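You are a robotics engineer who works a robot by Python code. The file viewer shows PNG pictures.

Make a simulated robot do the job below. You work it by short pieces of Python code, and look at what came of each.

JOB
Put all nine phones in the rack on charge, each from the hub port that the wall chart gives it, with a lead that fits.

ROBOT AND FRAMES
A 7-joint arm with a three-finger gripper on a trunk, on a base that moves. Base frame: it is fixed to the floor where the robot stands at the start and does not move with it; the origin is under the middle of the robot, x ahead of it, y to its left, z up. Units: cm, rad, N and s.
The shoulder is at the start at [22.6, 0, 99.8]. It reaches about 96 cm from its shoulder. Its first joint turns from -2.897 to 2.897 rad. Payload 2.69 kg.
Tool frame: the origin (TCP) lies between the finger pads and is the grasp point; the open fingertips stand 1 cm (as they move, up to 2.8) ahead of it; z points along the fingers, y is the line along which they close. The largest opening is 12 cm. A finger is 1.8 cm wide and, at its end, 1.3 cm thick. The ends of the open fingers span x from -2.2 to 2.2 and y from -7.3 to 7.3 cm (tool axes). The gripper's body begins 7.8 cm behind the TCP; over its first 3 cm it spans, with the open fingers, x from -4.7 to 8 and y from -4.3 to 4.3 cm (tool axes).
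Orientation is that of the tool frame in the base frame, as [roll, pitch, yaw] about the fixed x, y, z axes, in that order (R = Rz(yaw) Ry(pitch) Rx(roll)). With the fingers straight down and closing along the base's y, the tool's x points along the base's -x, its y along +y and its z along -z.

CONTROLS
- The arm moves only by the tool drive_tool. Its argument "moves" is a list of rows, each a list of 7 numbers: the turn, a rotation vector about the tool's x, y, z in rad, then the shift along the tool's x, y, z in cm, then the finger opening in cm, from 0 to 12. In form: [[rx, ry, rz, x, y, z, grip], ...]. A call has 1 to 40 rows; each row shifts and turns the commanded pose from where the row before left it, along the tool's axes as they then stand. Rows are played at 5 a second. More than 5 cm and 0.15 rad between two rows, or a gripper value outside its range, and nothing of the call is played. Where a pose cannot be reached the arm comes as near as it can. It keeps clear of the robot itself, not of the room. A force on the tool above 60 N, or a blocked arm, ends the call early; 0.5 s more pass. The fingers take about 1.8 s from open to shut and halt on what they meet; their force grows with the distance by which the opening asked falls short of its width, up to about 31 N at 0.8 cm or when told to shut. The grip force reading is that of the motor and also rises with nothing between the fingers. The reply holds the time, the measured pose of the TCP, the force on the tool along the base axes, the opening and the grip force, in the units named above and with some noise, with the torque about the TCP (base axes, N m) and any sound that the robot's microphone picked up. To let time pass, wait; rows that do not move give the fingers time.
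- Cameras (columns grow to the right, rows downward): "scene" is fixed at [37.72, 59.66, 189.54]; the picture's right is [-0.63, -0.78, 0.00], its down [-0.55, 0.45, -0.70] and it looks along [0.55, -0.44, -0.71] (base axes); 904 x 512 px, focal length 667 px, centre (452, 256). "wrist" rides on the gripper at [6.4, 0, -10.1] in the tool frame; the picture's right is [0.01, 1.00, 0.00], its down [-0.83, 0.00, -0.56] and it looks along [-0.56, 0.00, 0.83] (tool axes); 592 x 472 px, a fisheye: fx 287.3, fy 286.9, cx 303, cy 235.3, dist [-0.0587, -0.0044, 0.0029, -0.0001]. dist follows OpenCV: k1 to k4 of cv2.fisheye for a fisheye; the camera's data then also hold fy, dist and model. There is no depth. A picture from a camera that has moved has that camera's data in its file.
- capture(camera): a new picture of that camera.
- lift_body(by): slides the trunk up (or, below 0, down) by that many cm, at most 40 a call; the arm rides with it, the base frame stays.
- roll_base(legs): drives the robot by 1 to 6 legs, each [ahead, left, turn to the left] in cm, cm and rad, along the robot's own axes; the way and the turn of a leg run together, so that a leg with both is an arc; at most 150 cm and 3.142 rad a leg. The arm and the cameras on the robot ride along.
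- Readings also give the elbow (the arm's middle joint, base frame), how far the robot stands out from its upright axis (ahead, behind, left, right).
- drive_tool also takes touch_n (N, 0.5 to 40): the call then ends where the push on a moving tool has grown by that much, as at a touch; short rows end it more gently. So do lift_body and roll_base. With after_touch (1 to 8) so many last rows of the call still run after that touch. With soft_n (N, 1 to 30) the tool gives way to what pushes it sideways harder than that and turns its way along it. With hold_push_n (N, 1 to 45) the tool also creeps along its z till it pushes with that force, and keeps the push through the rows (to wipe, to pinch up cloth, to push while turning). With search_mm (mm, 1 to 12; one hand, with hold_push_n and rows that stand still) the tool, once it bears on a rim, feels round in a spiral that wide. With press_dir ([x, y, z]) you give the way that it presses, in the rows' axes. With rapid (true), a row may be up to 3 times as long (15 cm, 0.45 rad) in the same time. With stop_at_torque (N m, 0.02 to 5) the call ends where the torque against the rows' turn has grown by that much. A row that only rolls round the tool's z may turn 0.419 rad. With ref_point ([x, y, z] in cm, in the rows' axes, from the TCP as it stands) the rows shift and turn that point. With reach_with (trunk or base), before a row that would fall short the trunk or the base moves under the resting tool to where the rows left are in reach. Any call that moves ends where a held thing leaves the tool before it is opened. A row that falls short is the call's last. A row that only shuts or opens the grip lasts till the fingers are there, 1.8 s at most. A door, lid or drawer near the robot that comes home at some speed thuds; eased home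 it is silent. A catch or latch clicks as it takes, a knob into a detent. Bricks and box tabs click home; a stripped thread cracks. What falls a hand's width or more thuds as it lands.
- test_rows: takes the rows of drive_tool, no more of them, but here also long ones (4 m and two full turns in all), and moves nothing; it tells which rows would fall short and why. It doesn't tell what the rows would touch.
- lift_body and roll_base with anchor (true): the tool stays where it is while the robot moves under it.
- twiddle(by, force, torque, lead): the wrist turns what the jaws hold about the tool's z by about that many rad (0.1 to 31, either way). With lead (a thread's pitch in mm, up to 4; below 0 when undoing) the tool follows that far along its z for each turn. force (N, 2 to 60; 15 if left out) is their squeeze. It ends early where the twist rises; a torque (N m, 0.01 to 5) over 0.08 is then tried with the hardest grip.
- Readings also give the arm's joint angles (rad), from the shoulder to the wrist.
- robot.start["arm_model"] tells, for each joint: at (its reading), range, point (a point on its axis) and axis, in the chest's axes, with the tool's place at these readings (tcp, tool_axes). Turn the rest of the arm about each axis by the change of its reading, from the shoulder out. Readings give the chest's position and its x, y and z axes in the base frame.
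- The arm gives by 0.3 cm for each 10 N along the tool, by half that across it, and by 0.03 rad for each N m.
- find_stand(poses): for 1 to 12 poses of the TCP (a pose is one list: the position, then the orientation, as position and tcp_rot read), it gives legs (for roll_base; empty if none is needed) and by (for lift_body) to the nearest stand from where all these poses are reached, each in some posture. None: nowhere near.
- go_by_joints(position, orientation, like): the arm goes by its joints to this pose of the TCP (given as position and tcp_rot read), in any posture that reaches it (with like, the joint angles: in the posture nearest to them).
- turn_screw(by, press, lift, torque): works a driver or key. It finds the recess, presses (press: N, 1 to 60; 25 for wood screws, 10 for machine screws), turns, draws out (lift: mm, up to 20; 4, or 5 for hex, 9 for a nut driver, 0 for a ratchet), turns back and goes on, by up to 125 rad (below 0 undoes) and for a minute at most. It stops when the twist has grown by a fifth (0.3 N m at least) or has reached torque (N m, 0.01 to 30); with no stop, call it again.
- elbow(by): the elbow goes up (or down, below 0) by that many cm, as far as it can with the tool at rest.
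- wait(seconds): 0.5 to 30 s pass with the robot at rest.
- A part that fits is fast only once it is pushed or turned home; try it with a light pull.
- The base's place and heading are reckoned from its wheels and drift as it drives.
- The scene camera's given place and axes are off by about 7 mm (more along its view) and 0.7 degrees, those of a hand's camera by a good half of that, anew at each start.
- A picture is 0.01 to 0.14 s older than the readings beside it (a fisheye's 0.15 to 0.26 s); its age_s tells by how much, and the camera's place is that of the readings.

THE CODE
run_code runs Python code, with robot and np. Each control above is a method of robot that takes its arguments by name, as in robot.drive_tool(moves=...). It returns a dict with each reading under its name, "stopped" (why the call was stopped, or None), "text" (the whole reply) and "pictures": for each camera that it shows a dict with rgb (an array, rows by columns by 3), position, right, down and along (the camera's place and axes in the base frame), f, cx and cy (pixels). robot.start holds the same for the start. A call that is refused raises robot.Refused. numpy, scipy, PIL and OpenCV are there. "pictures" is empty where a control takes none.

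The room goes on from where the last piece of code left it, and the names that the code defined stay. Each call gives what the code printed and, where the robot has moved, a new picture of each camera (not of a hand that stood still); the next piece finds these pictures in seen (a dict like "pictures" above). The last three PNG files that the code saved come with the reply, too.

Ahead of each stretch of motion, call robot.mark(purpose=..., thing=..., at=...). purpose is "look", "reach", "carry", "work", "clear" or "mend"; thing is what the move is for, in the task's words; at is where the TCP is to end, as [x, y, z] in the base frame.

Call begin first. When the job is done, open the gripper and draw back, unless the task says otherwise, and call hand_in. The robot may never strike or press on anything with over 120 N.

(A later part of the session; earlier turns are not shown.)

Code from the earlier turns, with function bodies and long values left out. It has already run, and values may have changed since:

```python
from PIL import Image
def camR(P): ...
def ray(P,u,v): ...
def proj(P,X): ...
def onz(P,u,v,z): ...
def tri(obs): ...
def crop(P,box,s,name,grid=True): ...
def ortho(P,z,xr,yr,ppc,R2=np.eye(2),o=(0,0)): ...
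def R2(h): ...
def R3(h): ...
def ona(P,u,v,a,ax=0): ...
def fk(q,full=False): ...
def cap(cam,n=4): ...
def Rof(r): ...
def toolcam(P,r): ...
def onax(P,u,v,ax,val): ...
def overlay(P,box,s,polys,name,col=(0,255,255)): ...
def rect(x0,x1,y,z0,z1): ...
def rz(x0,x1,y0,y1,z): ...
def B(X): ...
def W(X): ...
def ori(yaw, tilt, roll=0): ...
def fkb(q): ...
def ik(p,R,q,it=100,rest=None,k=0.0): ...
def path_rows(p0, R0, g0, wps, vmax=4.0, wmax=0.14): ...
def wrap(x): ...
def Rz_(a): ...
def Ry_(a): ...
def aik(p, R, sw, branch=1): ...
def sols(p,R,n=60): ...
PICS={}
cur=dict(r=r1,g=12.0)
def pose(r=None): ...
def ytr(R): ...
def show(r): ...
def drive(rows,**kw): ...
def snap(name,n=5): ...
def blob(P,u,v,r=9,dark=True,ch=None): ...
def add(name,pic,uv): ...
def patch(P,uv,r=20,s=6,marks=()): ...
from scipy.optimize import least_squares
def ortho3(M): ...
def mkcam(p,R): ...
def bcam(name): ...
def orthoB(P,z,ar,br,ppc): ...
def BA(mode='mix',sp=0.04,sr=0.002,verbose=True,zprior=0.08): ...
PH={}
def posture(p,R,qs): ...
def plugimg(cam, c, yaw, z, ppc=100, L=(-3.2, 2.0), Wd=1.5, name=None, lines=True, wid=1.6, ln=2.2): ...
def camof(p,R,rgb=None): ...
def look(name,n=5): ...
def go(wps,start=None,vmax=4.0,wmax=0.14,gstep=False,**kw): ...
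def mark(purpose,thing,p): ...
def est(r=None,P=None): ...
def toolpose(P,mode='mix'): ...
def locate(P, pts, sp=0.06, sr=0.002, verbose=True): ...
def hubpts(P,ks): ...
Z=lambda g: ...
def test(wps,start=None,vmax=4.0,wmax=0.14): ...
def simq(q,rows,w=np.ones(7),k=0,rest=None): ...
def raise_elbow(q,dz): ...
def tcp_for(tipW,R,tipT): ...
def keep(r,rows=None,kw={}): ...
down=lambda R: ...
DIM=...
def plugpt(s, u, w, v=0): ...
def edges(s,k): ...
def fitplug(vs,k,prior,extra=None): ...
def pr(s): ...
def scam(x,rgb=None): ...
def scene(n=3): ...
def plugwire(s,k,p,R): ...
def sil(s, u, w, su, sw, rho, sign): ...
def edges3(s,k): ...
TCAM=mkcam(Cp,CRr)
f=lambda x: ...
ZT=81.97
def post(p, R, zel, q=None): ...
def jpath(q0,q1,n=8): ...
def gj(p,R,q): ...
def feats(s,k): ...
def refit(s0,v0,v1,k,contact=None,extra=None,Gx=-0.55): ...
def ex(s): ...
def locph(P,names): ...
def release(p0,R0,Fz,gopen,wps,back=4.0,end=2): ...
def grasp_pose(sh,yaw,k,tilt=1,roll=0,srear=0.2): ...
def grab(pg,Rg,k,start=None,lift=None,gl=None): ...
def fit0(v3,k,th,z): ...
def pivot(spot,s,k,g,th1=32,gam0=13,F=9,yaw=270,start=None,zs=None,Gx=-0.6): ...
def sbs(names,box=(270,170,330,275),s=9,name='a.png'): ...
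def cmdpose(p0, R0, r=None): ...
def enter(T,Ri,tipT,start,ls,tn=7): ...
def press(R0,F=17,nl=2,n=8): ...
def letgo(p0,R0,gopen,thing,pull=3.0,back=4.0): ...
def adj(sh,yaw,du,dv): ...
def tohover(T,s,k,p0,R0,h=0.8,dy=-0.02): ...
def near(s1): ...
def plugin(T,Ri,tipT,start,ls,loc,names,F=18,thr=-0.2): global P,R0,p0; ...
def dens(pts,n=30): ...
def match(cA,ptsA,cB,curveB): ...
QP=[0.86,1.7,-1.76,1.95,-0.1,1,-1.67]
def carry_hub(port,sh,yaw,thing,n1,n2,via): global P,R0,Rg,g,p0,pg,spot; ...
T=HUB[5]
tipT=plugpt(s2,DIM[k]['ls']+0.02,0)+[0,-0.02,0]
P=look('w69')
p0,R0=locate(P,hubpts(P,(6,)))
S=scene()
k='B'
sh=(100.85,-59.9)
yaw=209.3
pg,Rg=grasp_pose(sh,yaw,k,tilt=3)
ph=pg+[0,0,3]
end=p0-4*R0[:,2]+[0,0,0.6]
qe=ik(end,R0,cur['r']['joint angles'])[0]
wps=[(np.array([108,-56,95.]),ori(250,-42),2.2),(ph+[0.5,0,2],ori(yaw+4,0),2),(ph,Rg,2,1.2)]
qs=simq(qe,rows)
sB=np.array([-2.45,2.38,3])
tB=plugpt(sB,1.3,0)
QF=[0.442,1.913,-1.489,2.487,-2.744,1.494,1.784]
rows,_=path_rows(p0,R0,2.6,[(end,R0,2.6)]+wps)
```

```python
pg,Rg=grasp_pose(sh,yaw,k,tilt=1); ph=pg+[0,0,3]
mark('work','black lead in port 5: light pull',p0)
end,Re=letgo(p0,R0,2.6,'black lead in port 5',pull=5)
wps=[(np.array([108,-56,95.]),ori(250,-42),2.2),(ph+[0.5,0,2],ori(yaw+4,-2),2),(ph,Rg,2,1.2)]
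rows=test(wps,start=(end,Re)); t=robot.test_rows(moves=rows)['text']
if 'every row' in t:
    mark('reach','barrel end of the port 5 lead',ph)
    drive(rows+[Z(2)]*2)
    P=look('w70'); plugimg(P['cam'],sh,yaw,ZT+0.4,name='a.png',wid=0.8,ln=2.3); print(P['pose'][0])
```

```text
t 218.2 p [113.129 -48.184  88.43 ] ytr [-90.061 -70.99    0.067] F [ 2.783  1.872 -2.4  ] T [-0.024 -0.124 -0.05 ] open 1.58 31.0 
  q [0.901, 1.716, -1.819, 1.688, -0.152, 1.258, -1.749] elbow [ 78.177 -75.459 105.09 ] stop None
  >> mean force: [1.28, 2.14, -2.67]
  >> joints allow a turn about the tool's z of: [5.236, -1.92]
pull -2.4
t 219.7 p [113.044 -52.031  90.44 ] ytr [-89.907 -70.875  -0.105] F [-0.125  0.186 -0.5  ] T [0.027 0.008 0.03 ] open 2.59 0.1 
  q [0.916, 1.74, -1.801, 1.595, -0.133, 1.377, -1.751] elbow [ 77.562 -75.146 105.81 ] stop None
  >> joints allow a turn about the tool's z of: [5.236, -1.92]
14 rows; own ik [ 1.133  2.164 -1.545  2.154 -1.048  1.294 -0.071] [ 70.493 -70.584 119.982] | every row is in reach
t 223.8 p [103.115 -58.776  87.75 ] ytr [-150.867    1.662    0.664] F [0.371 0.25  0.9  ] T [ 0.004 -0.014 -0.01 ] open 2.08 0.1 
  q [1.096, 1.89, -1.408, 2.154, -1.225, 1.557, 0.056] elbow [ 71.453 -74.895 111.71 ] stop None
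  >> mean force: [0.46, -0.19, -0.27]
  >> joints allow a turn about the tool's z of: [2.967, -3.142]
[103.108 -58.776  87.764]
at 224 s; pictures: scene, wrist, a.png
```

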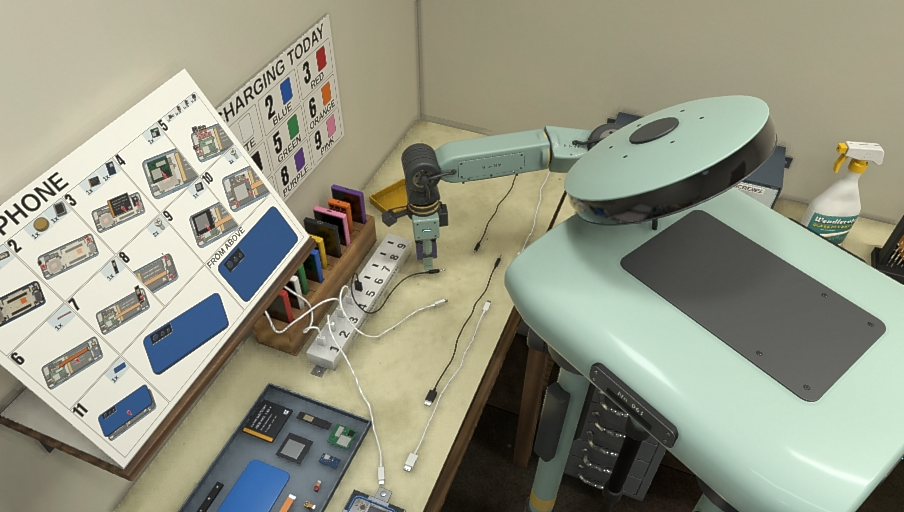

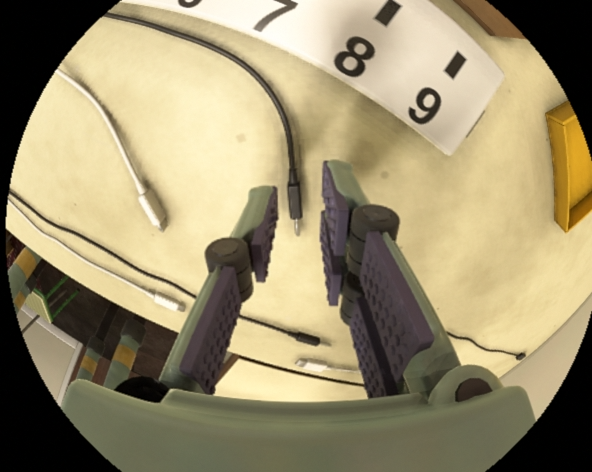

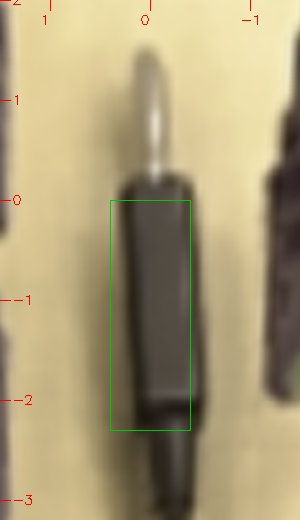

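```python
sh=adj(sh,yaw,0.05,-0.07); yaw+=3.5
pg,Rg=grasp_pose(sh,yaw,k,tilt=1,srear=0.1)
mark('reach','barrel end of the port 5 lead',pg)
grab(pg,Rg,k,start=P['pose']); g=cur['g']
P=look('w71'); p0,R0=P['pose']; print(p0); sbs(['w70','w71'],(275,165,325,280),9)
Image.fromarray(np.hstack([plugimg(PICS[n]['cam'],sh,yaw,ZT+0.38,wid=0.8,ln=2.3,Wd=1.0,ppc=160) for n in ('w70','w71')])).save('b.png')
```

```text
t 226.2 p [102.892 -58.501  84.91 ] ytr [-146.932    0.917    0.091] F [-0.284 -0.299 -0.6  ] T [-0.015 -0.026  0.01 ] open 0.78 11.6 
  q [1.101, 1.845, -1.463, 2.19, -1.286, 1.515, 0.009] elbow [ 71.271 -75.401 109.75 ] stop None
  >> mean force: [-0.05, -0.1, 0.15]
  >> joints allow a turn about the tool's z of: [2.967, -2.967]
[102.906 -58.552  84.849]
at 226 s; pictures: scene, wrist, a.png, b.png
```

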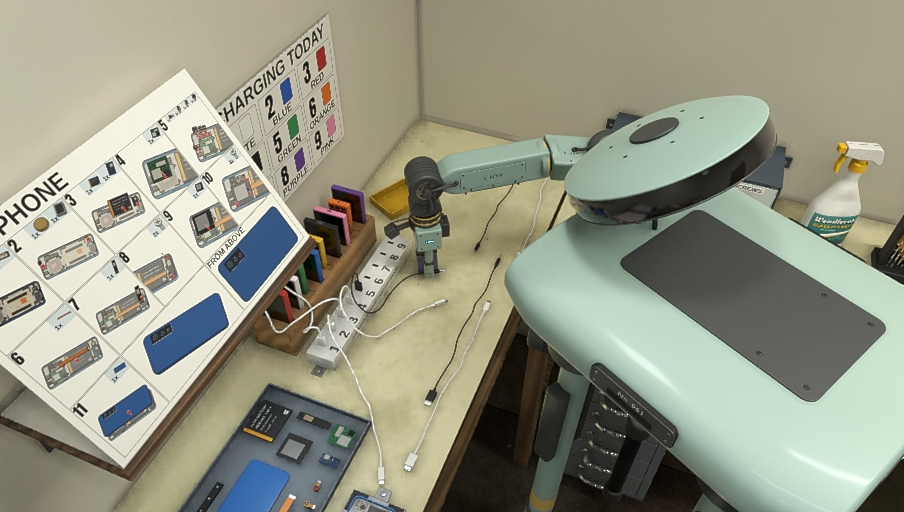

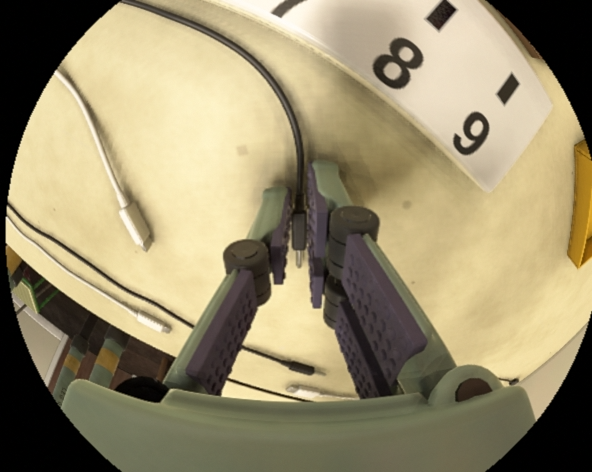

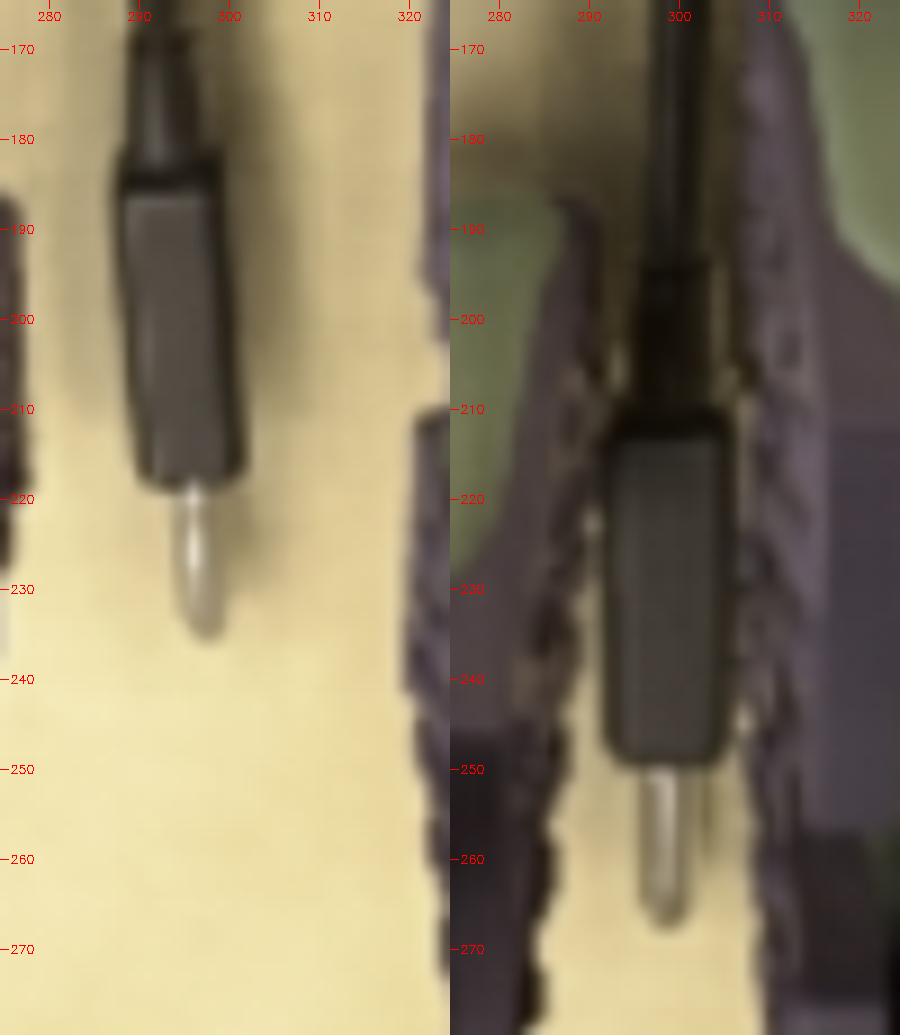

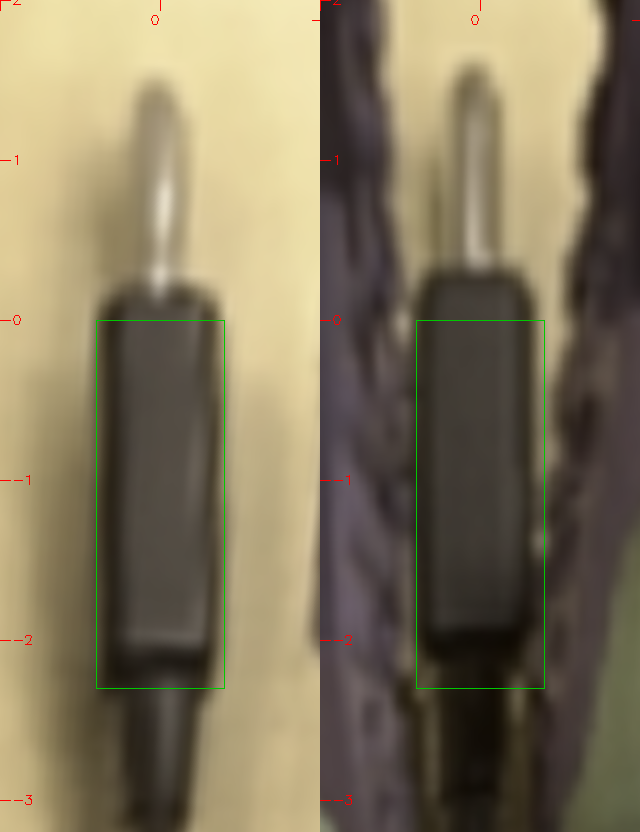

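```python
DIM['B']=dict(L=2.2,t=0.72,wd=0.76,ls=1.4,ts=0.33,ws=0.33)
def edges3(s,k):
    d=DIM[k]; tip=sil(s,d['ls'],0,1,0,0.165,1) if k=='B' else proj(TCAM,plugpt(s,d['ls'],d['ts']/2))[1]
    return np.array([sil(s,-d['L'],-d['t']/2,-1,-1,0.13,-1),sil(s,0,d['t']/2,1,1,0.13,1),tip])
def ff(x):
    DIM['B']['L'],DIM['B']['ls']=x[1],x[2]; f_=feats([x[0],2.55,0.9],'B'); return (f_-[193.8,208.8,213,249.8,267.7])*[0.3,0.5,1,1,1]
o=least_squares(ff,[-2.4,2.2,1.4]); print(o.x,o.fun); ff(o.x)
s0=np.array([o.x[0],2.55,0.9]); v0=[193.8,208.8,213,249.8,267.7]
spot=(104.0,-57.5); Rq=ori(270,-77); tipT=plugpt(s0,DIM['B']['ls'],0)
pq=tcp_for(np.array([*spot,ZT+3]),Rq,tipT); qq=post(pq,Rq,107,QP); print(pq,qq,fkb(qq)[2][3])
wps=[(pg+[0,0,2],Rg,g,1.2),(pg+[0.3,0,6],ori(yaw+10,-12),g,2.5)]
rows=test(wps,start=(p0,R0)); qe=simq(cur['r']['joint angles'],rows)[-1]; jpath(qe,qq)
```

```text
[-2.572  2.27   1.424] [ 0.452 -1.169  0.427 -0.    -0.   ]
[104.    -59.108  89.442] [ 1.115  1.808 -1.937  1.636 -0.009  1.559 -1.949] [ 70.505 -76.026 107.025]
5 rows; own ik [ 1.224  1.762 -1.263  2.177 -1.184  1.505 -0.249] [ 66.73  -75.834 107.664] | every row is in reach
    [103.038 -58.499  90.592] [-137.  -12.   -0.] wrist [ 99. -62. 114.] elb [ 67. -76. 108.]
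    [101.89 -57.56  89.03] [-128.  -14.   -9.] wrist [101. -64. 112.] elb [ 67. -76. 108.]
    [100.993 -56.697  88.11 ] [-119.  -21.  -16.] wrist [103. -67. 109.] elb [ 68. -76. 107.]
    [100.463 -56.032  87.727] [-109.  -31.  -21.] wrist [104. -69. 107.] elb [ 68. -76. 107.]
    [100.365 -55.681  87.757] [-100.  -42.  -22.] wrist [105. -72. 104.] elb [ 69. -76. 107.]
    [100.719 -55.743  88.063] [-93. -53. -20.] wrist [105. -74. 102.] elb [ 69. -76. 107.]
    [101.496 -56.299  88.515] [-88. -62. -15.] wrist [105. -77.  99.] elb [ 70. -76. 107.]
    [102.625 -57.408  89.002] [-88. -70.  -8.] wrist [105. -79.  97.] elb [ 70. -76. 107.]
    [104.    -59.108  89.442] [-90. -77.   0.] wrist [104. -82.  95.] elb [ 71. -76. 107.]
at 226 s; pictures: scene, wrist
```

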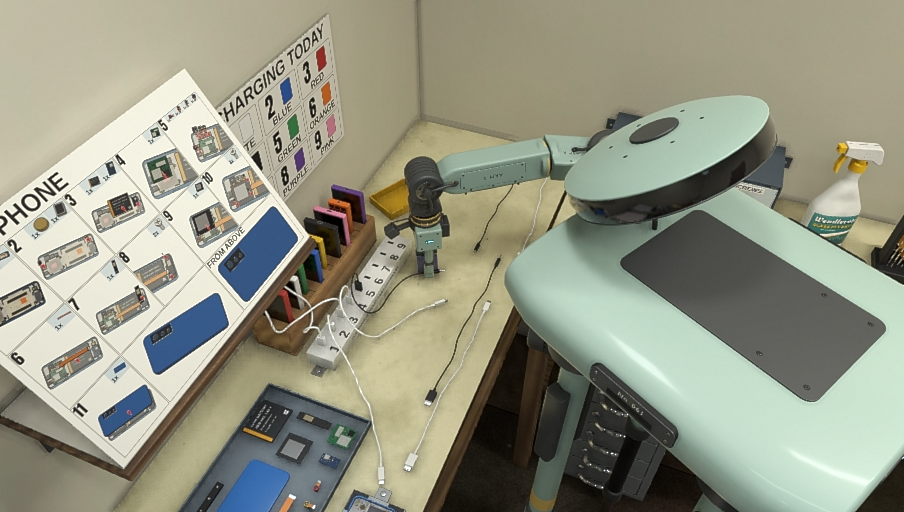

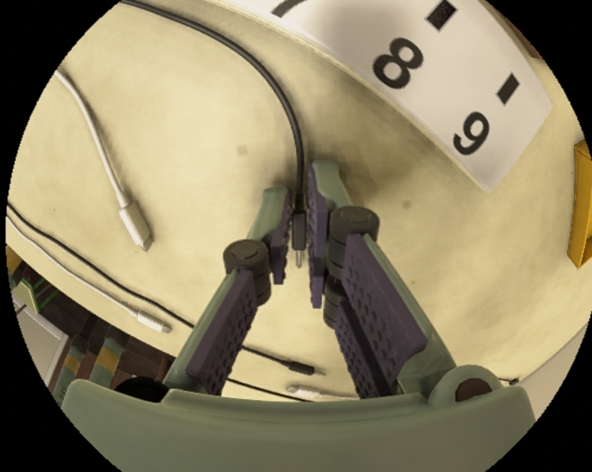

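```python
wps=[(pg+[0,0,2],Rg,g,1.2),(pg+[0.5,0,7],ori(yaw+10,-12),g,2.6)]
rows,_=path_rows(p0,R0,g,wps); pq=pq+[0,0,0.5]; qq=post(pq,Rq,107,QP)
mark('carry','barrel end of the port 5 lead',pq)
drive(rows); gj(pq,Rq,qq)
P=look('w72'); sbs(['w71','w72'],(275,175,325,280),9); print(P['pose'][0])
```

```text
t 227.7 p [103.28  -58.445  91.83 ] ytr [-137.383  -11.746    0.089] F [-0.182 -0.931  0.5  ] T [-0.04   0.011  0.02 ] open 0.78 11.2 
  q [1.216, 1.775, -1.241, 2.164, -1.166, 1.52, -0.243] elbow [ 67.219 -75.739 108.3  ] stop None
  >> joints allow a turn about the tool's z of: [1.571, -2.793]
t 230.4 p [104.105 -59.118  90.03 ] ytr [-90.12  -77.292   0.083] F [ 0.47   0.424 -0.3  ] T [-0.044  0.025  0.04 ] open 0.78 10.7 
  q [1.15, 1.731, -1.843, 1.642, -0.084, 1.564, -1.857] elbow [ 69.239 -76.17  104.59 ] stop None
[103.994 -59.045  90.003]
at 230 s; pictures: scene, wrist, a.png
```

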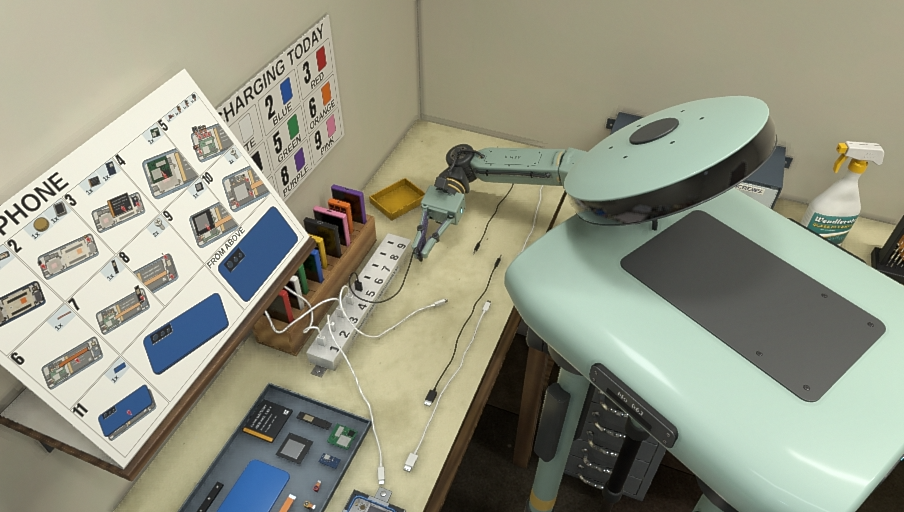

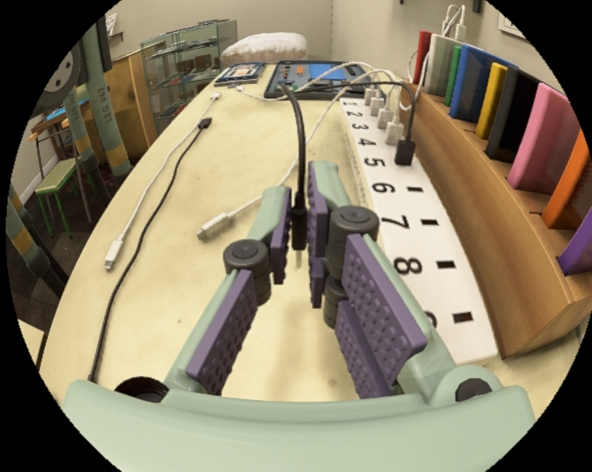

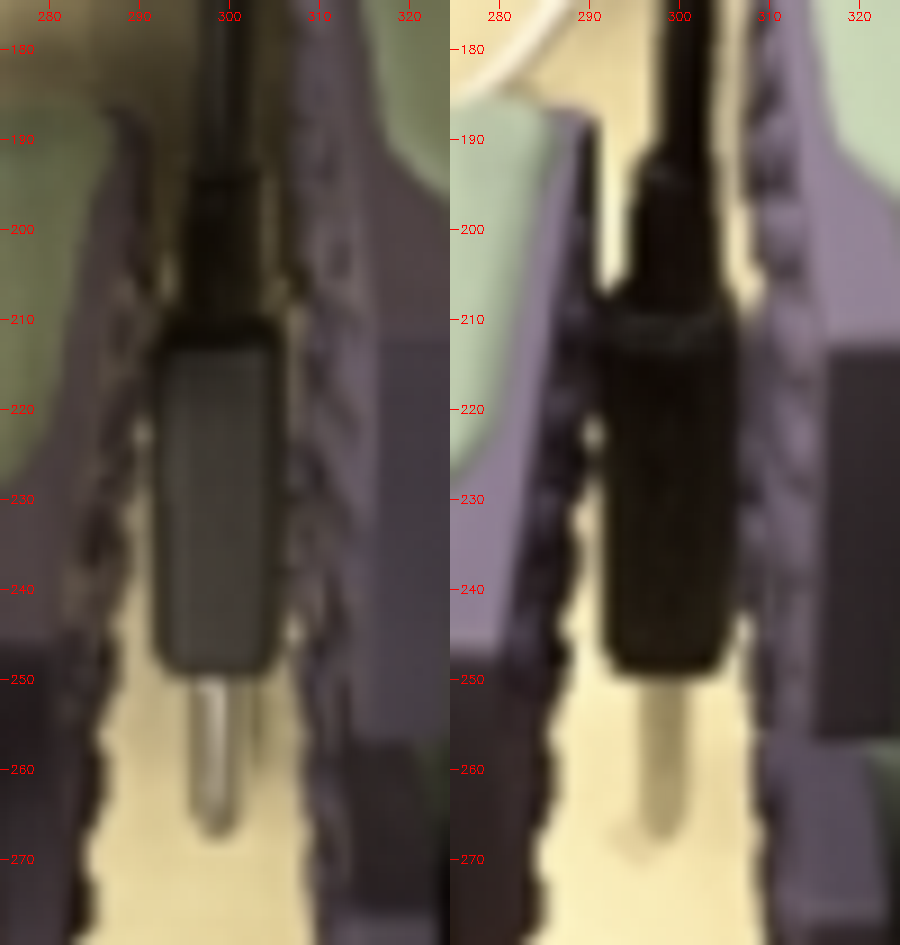

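```python
p0,R0=locate(P,hubpts(P,(7,8,9)))
mark('work','barrel plug: stand it up in the grip',tcp_for(np.array([*spot,ZT]),ori(270,-64),tipT))
r=pivot(spot,s0,k,g,th1=26,F=8,zs=ZT,Gx=-0.65,start=(p0,R0))
P=look('w73'); p0,R0=locate(P,hubpts(P,(7,8,9))); sbs(['w72','w73'],(275,175,325,280),9)
```

```text
locate d [-0.043  0.019 -0.056] [-0.01   0.042  0.001] px [ 0.029  0.066 -0.03   0.036 -0.06  -0.077] 
  pose [103.951 -59.026  89.948] [-90.138 -77.249   0.019]
t 231.4 p [103.904 -59.211  86.85 ] ytr [-89.717 -76.662   0.1  ] F [-0.238  0.594  0.8  ] T [-0.017  0.01  -0.01 ] open 0.78 10.9 
  q [1.134, 1.693, -1.885, 1.627, -0.131, 1.552, -1.895] elbow [ 69.823 -76.397 103.25 ] stop None
  >> joints allow a turn about the tool's z of: [5.411, -1.92]
t 234.5 p [103.942 -59.773  86.56 ] ytr [-89.908 -64.172   0.214] F [0.277 1.911 8.   ] T [ 0.228 -0.003  0.03 ] open 0.84 11.6 
  q [1.145, 1.792, -1.861, 1.682, -0.243, 1.471, -1.868] elbow [ 69.563 -76.124 107.09 ] stop None
  >> mean force: [-1.23, 1.68, 8.18]
  >> joints allow a turn about the tool's z of: [5.236, -1.745]
locate d [0.033 0.163 0.064] [ 0.009 -0.035  0.042] px [ 0.047  0.003  0.004 -0.014 -0.015 -0.093] 
  pose [103.953 -59.45   86.552] [-89.78  -64.184   0.263]
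at 235 s; pictures: scene, wrist, a.png
```

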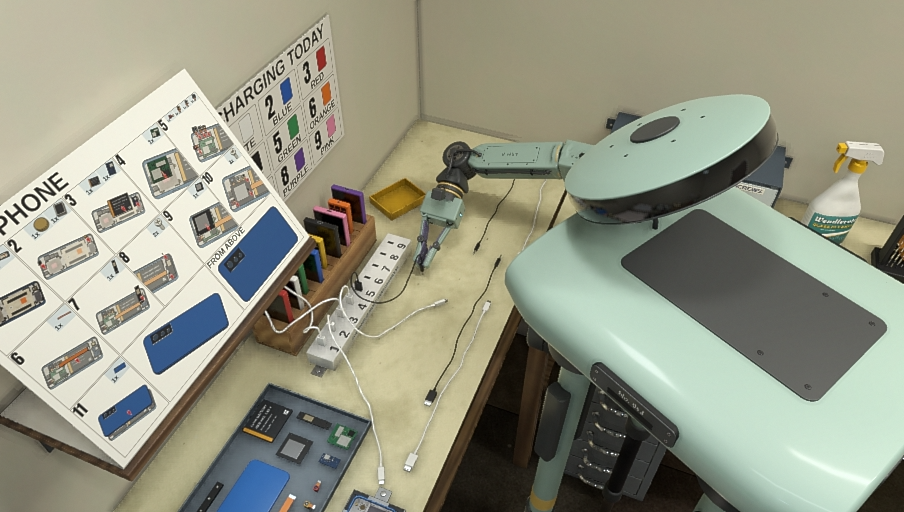

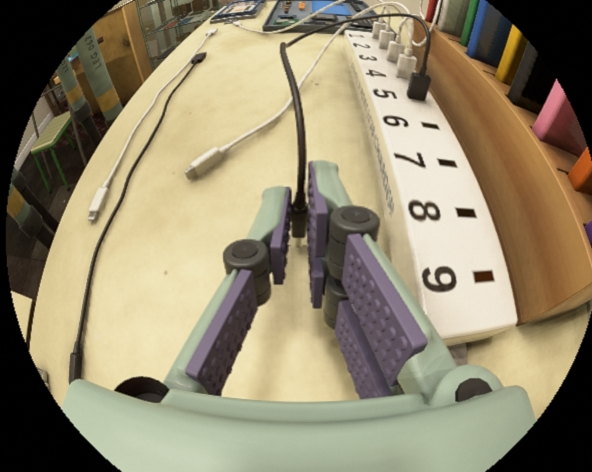

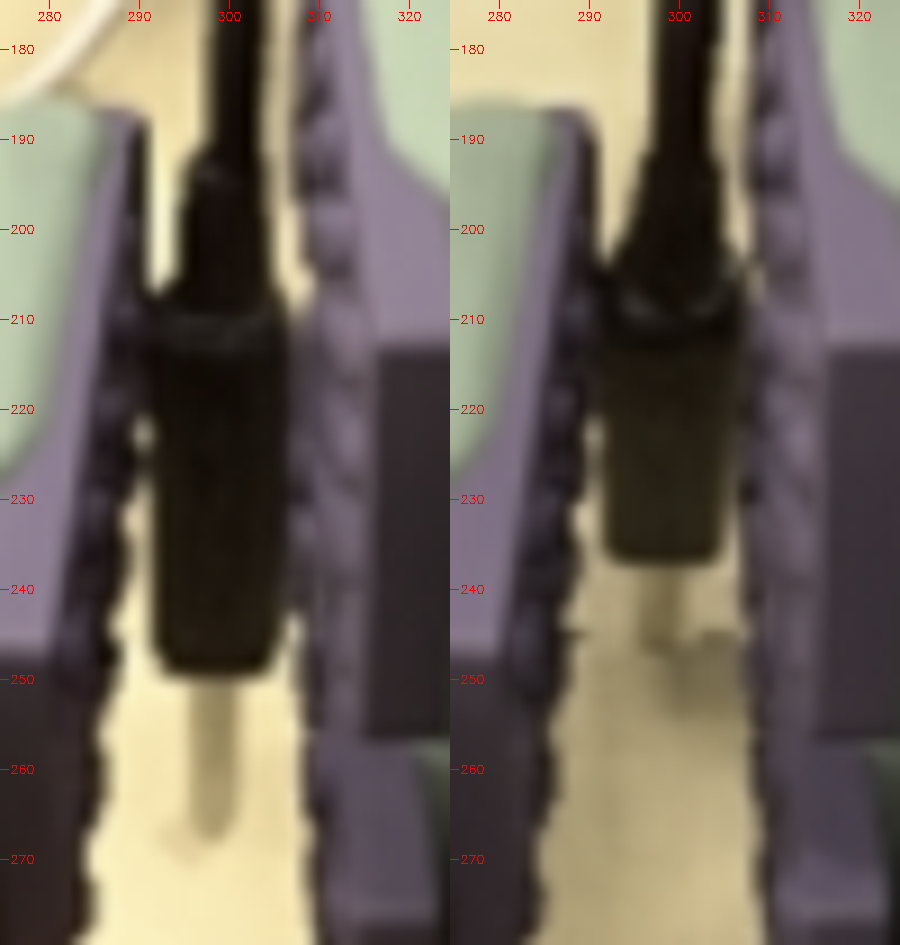

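```python
v0=[193.8,207.3,213,249.9,268.0]
s1=refit(s0,v0,[np.nan,np.nan,212.5,237.2,247.3],k,contact=(p0,R0,ZT),Gx=-0.65)
def tophone(T,s,k,p0,R0,h=1.0,via=None,yaw=270,dy=-0.02,run=True):
    g=cur['g']; tipT=plugpt(s,DIM[k]['ls']+0.02,0)+[0,dy,0]; Ri=ori(yaw,-(90-s[2]))
    pc,_=cmdpose(p0,R0); t0=p0+R0@tipT
    via=via or [np.array([t0[0]+0.25*(T[0]-t0[0]),t0[1]+0.2*(T[1]-t0[1]),94.]),np.array([113.5,t0[1]+0.6*(T[1]-t0[1]),100.5]),np.array([119.5,T[1]-1.0,100.5])]
    wps=[(p0+[0,0,1.0],Ri,g,0.8)]+[(tcp_for(v,Ri,tipT),Ri,g,3.5) for v in via]+[(tcp_for(T+[0,0,h+1.0],Ri,tipT),Ri,g,1.8),(tcp_for(T+[0,0,h],Ri,tipT),Ri,g,0.6)]
    rows,_=path_rows(pc,R0,g,wps); t=robot.test_rows(moves=rows)['text']; print(len(rows),t,simq(cur['r']['joint angles'],rows)[-1])
    if run and 'every row' in t: drive(rows+[Z(g)]*2)
    return tipT,Ri
T=PH['green']; tipT,Ri=tophone(T,s1,k,p0,R0,run=False)
```

```text
plug [-2.062  3.148 24.501] res [-0.197  0.243 -0.149  1.686 -0.845 -0.986] slip [ 0.337  0.    -0.169] corner above shoulder 0.07 off axis 0.49
17 every row is in reach [ 0.599  1.984 -1.712  1.431  0.006  1.288 -1.521]
at 235 s; pictures: scene, wrist
```

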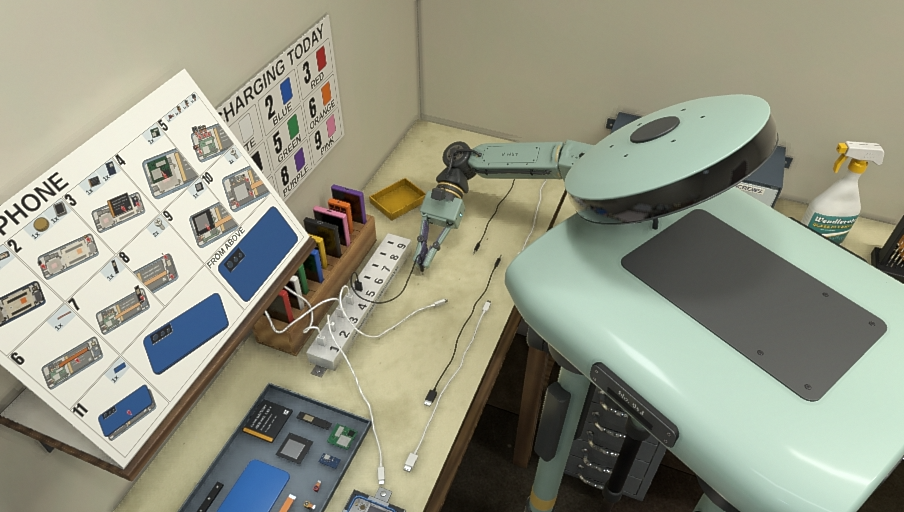

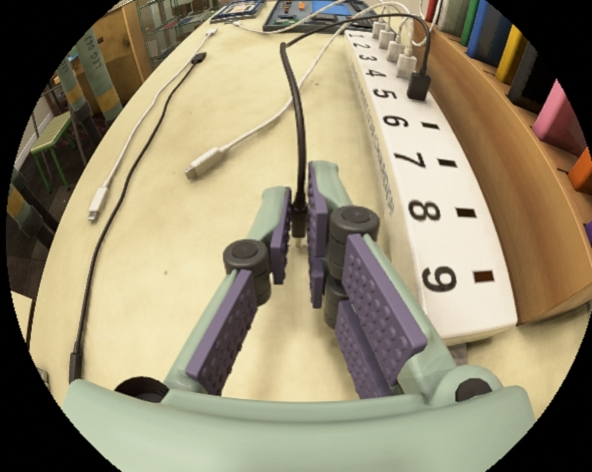

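```python
mark('carry','port 5 lead to the green phone',tcp_for(T,Ri,tipT))
tipT,Ri=tophone(T,s1,k,p0,R0,h=0.9)
P=look('w74'); p0,R0=P['pose']; print(p0+R0@tipT-T,proj(P['cam'],T))
overlay(P['cam'],(240,170,380,410),5,[[PH[n]] for n in PH]+plugwire(s1,k,p0,R0),'b.png'); sbs(['w73','w74'],(275,175,325,280),9)
```

```text
17 every row is in reach [ 0.599  1.982 -1.713  1.432  0.005  1.287 -1.522]
t 238.4 p [122.842 -40.501 102.61 ] ytr [-90.154 -65.089  -0.159] F [-0.704 -0.636  0.1  ] T [ 0.004 -0.014  0.02 ] open 0.79 10.7 
  q [0.6, 1.861, -1.578, 1.431, -0.178, 1.292, -1.395] elbow [ 87.723 -70.163 110.1  ] stop None
  >> mean force: [0.16, -0.3, -0.55]
  >> joints allow a turn about the tool's z of: [4.712, -2.094]
[0.209 0.022 0.682] [295.661 251.519]
at 238 s; pictures: scene, wrist, b.png, a.png
```

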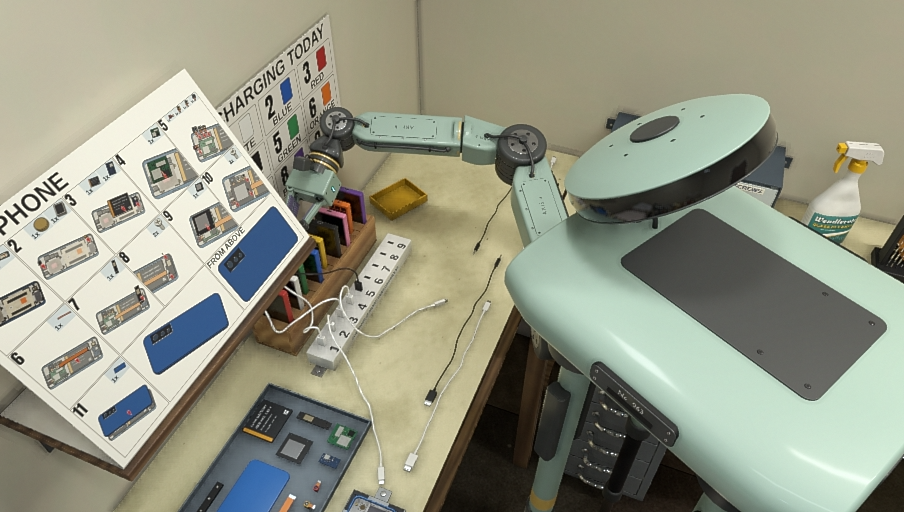

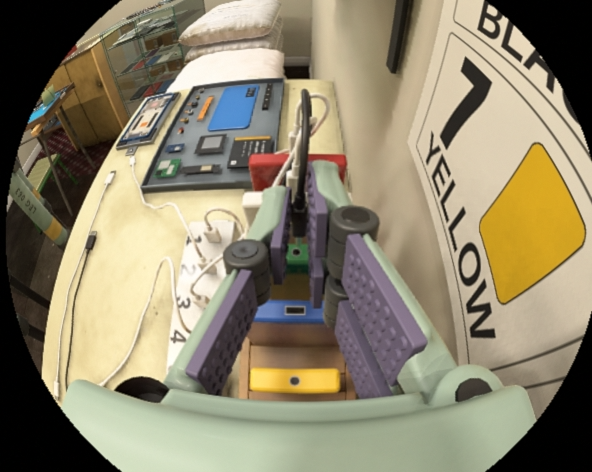

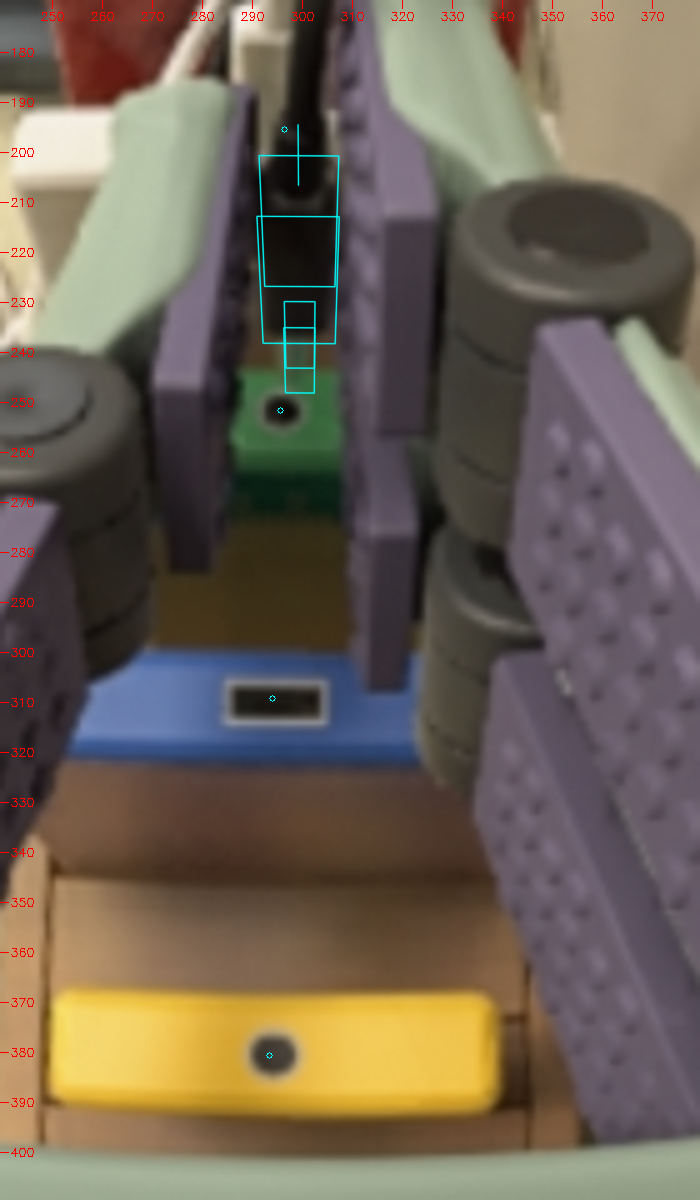

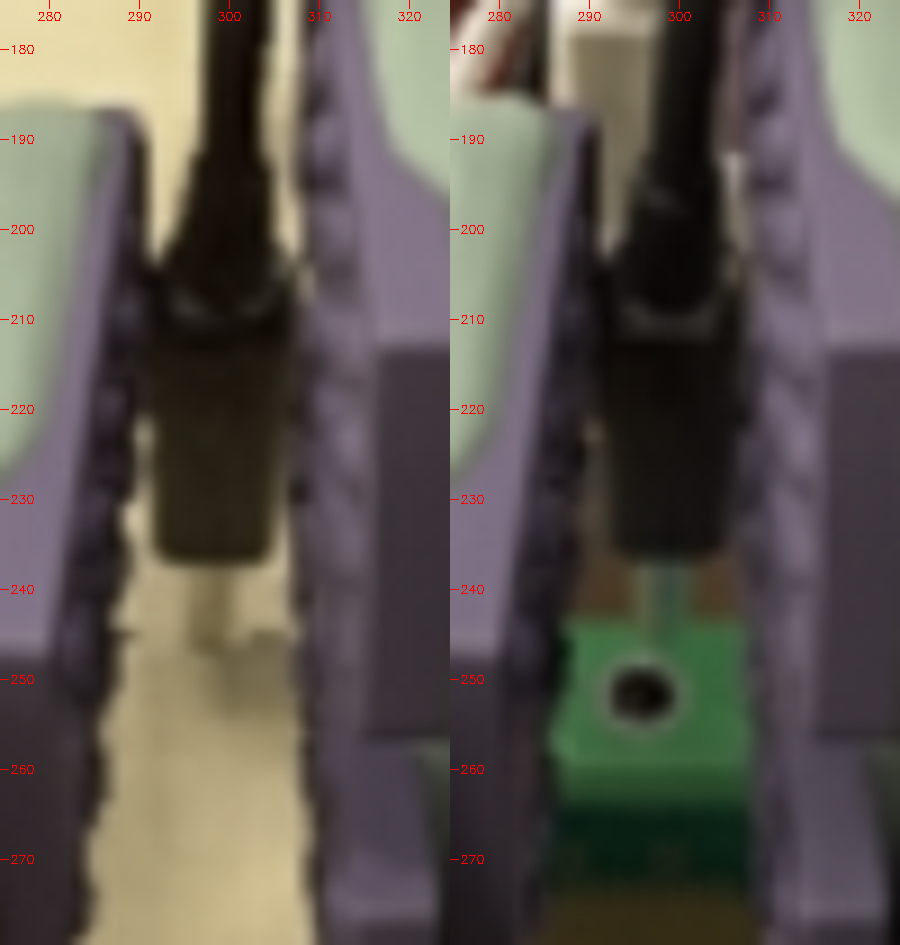

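```python
s2=refit(s0,v0,[np.nan,np.nan,212.4,236.9,246.7],k,extra=near(s1),Gx=-0.65)
def tipy(s,k,u): return least_squares(lambda y:proj(TCAM,plugpt(s,DIM[k]['ls'],0,y[0]))[0]-u,[0]).x[0]
p0,R0=locph(P,['green','blue','yellow'])
tipT=plugpt(s2,DIM[k]['ls'],0)+[0,tipy(s2,k,298.2),0]; Ri=ori(270,-(90-s2[2])); print(tipT,p0+R0@tipT-T)
mark('work','port 5 lead into the green phone',tcp_for(T-[0,0,1.4],Ri,tipT))
enter(T,Ri,tipT,(p0,R0),1.4,tn=6)
P=look('w75'); p0,R0=locph(P,['blue','yellow']); print(p0+R0@tipT-T); sbs(['w74','w75'],(275,175,325,280),9)
```

```text
plug [-2.065  3.189 25.077] res [ 0.066  0.103 -0.044  1.631 -0.73  -0.168  0.417] slip [ 0.326  0.    -0.146] corner above shoulder 0.1 off axis 0.53
locate d [-0.029  0.012  0.024] [-0.02   0.001 -0.036] px [ 0.153  0.178 -0.087 -0.356 -0.057  0.165] 
  pose [122.807 -40.343 102.598] [-90.119 -65.009  -0.181]
[-3.354 -0.07   3.792] [0.131 0.083 0.706]
t 241.0 p [122.523 -40.516 101.67 ] ytr [-90.154 -65.089  -0.159] F [-0.148 -0.261  0.6  ] T [ 0.04  -0.011  0.   ] open 0.79 10.8 
  q [0.614, 1.847, -1.58, 1.452, -0.19, 1.281, -1.4] elbow [ 87.314 -70.541 109.67 ] stop stopped in row 10: the force on the tool changed by as much as was asked; the commanded pose now lies on the row's line, as far along as the tool got
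  >> joints allow a turn about the tool's z of: [4.712, -2.094]
  >> stopped in row 10: the force on the tool changed by as much as was asked; the commanded pose now lies on the row's line, as far along as the tool got
locate d [-0.035  0.028  0.071] [-0.002  0.01  -0.05 ] px [ 0.249 -0.113 -0.26   0.098] 
  pose [122.475 -40.49  101.767] [-90.222 -65.016  -0.191]
[-0.198 -0.064 -0.125]
at 241 s; pictures: scene, wrist, a.png
```

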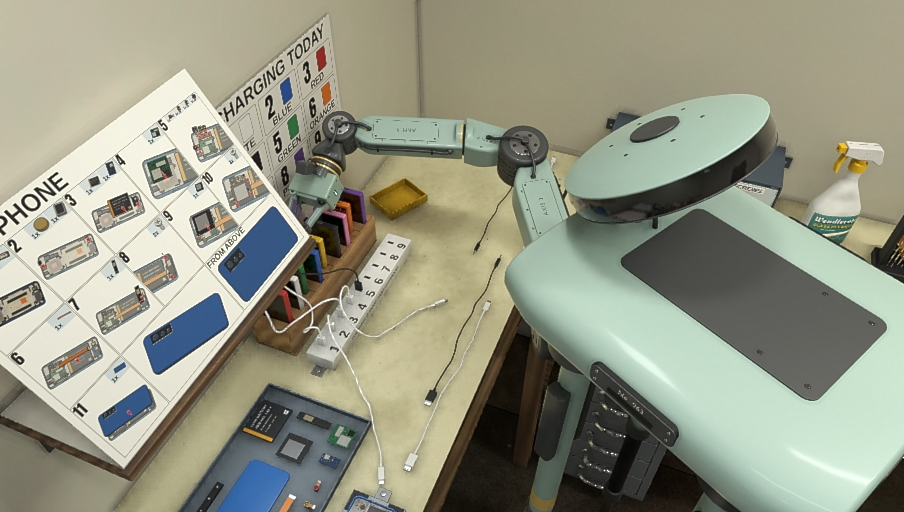

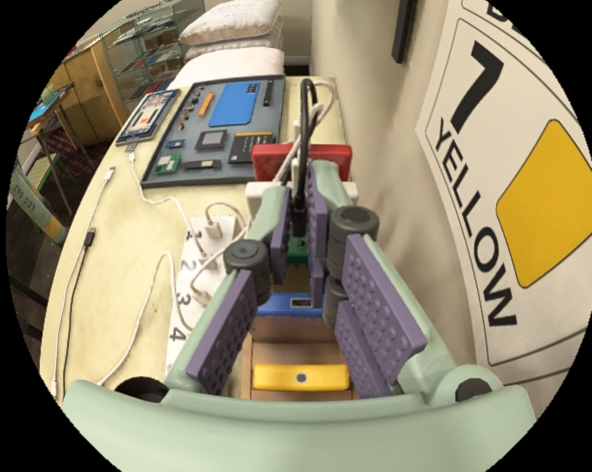

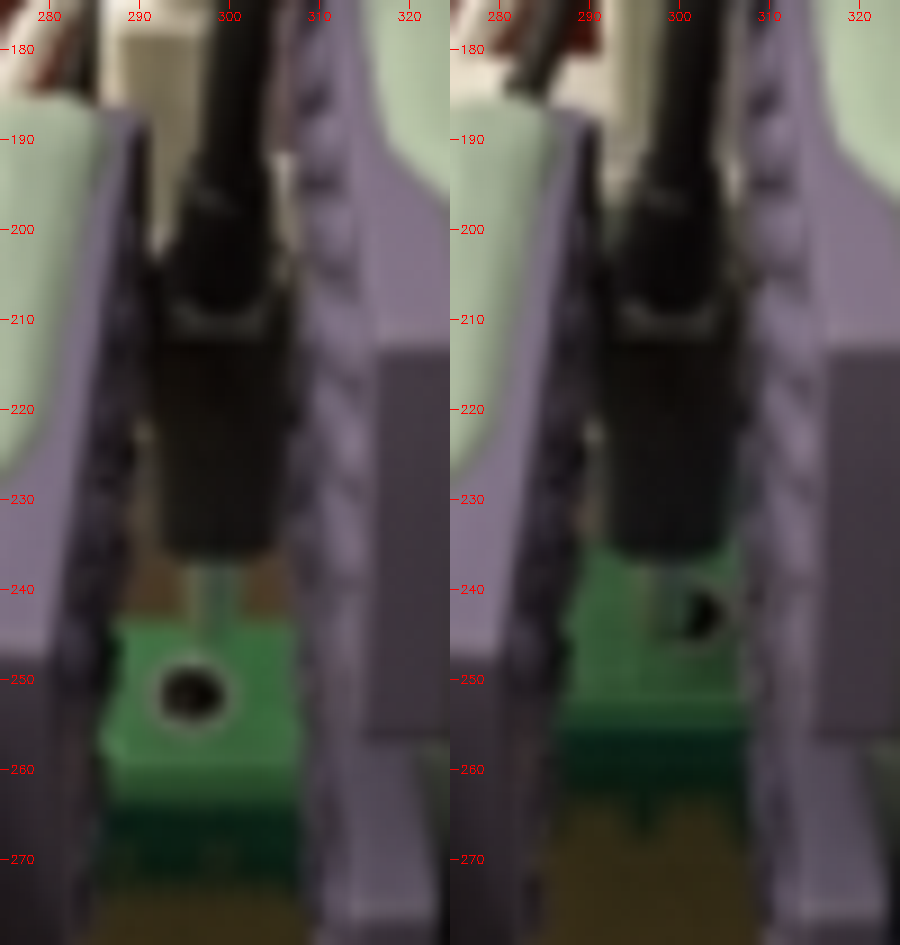

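```python
g=cur['g']
d=np.array([0.13,0.05,0])
r=go([(p0+d+[0,0,0.05],R0,g,0.08),(p0+d+[0,0,-1.5],R0,g,0.14)],start=(p0,R0),touch_n=6,wmax=0.03)
P=look('w76'); p0,R0=locph(P,['blue','yellow']); print(p0+R0@tipT-T); sbs(['w75','w76'],(275,175,325,280),9)
```

```text
t 244.1 p [122.558 -40.536 100.87 ] ytr [-90.179 -65.26   -0.014] F [-0.337  0.42  -0.2  ] T [ 0.022 -0.001  0.   ] open 0.79 11.2 
  q [0.614, 1.827, -1.581, 1.459, -0.202, 1.272, -1.408] elbow [ 87.416 -70.725 109.48 ] stop stopped in row 13: the force on the tool changed by as much as was asked; the commanded pose now lies on the row's line, as far along as the tool got
  >> joints allow a turn about the tool's z of: [4.712, -2.094]
  >> stopped in row 13: the force on the tool changed by as much as was asked; the commanded pose now lies on the row's line, as far along as the tool got
locate d [-0.06  -0.062  0.078] [-0.01   0.     0.024] px [-0.154 -0.12   0.123  0.144] 
  pose [122.519 -40.511 100.955] [-90.127 -65.254  -0.004]
[-0.142 -0.065 -0.929]
at 244 s; pictures: scene, wrist, a.png
```

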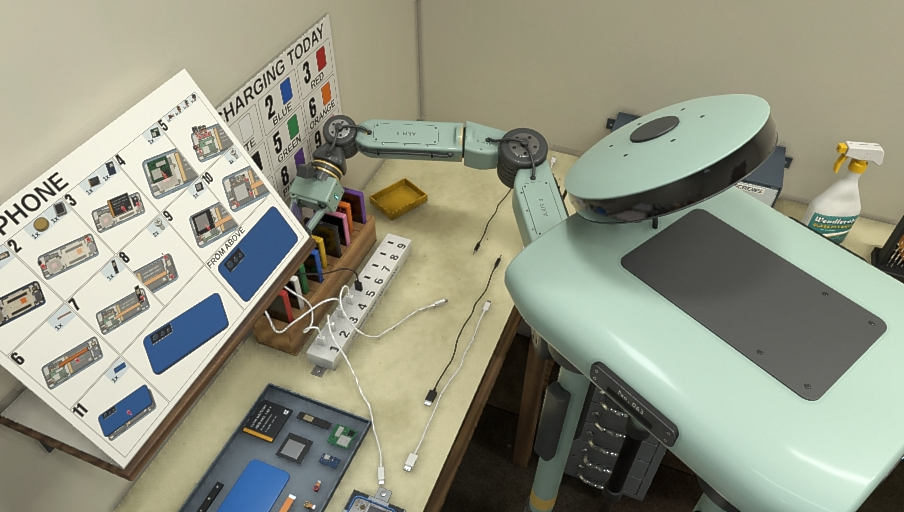

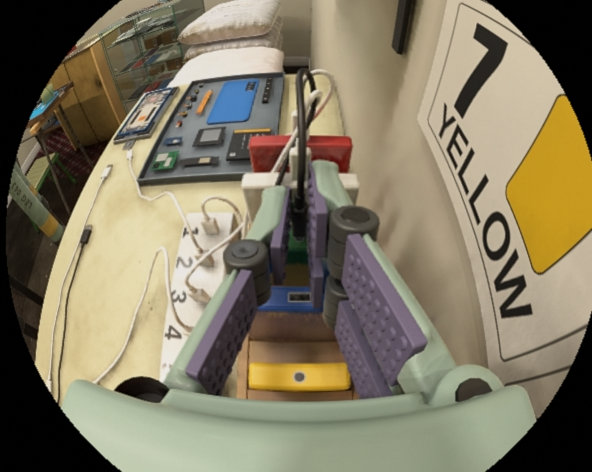

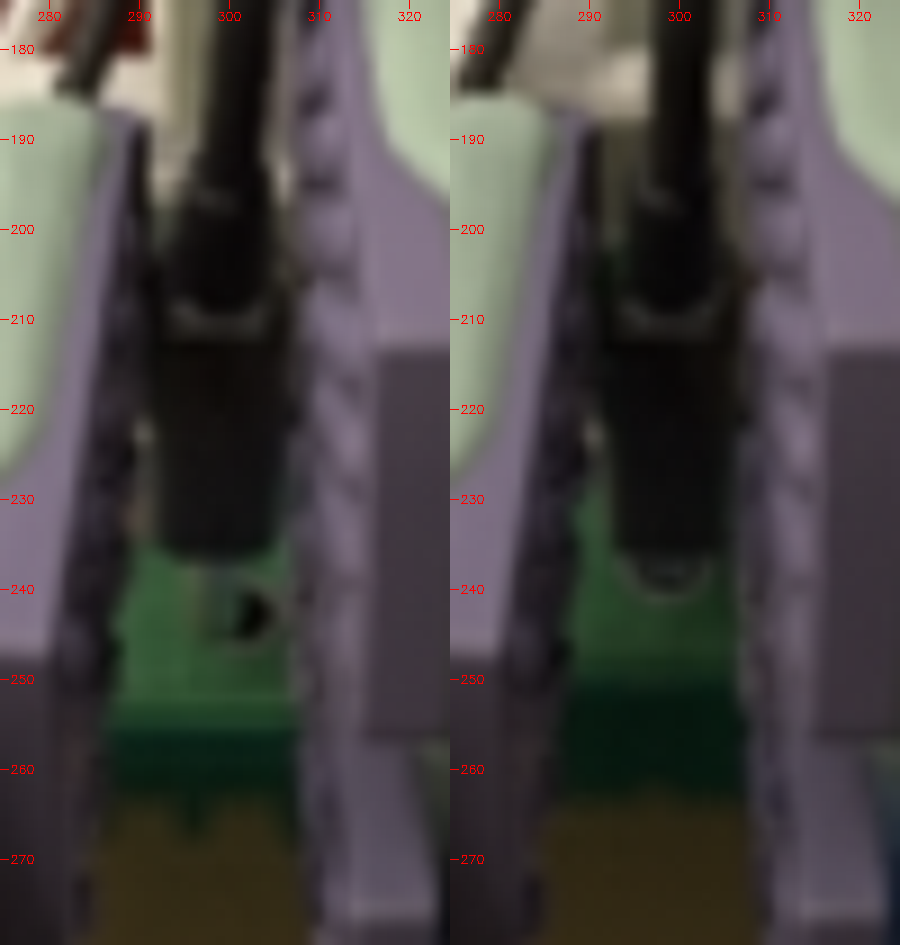

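```python
r=press(R0,16,nl=0,n=10)
P=look('w77'); p0,R0=locph(P,['yellow']); print(p0+R0@tipT-T); sbs(['w76','w77'],(275,175,325,280),9)
S=scene(); Image.fromarray(ortho(S,ZT+0.35,(80,116),(-44,0),26)).save('b.png')
```

```text
t 251.0 p [122.582 -40.595 100.35 ] ytr [-89.915 -65.666   0.463] F [ 2.645 -0.807 16.5  ] T [ 0.28  -0.135 -0.01 ] open 0.79 12.1 
  q [0.614, 1.806, -1.58, 1.463, -0.218, 1.267, -1.417] elbow [ 87.341 -70.878 108.23 ] stop None
  >> mean force: [0.89, 1.16, 16.05]
  >> joints allow a turn about the tool's z of: [4.712, -2.094]
  >> heard: snap
locate d [-0.096 -0.074 -0.004] [-0.004  0.006 -0.011] px [-0.034  0.029] 
  pose [122.516 -40.509 100.275] [-89.98  -65.624   0.434]
[-0.116 -0.034 -1.596]
at 251 s; pictures: scene, wrist, a.png, b.png
```

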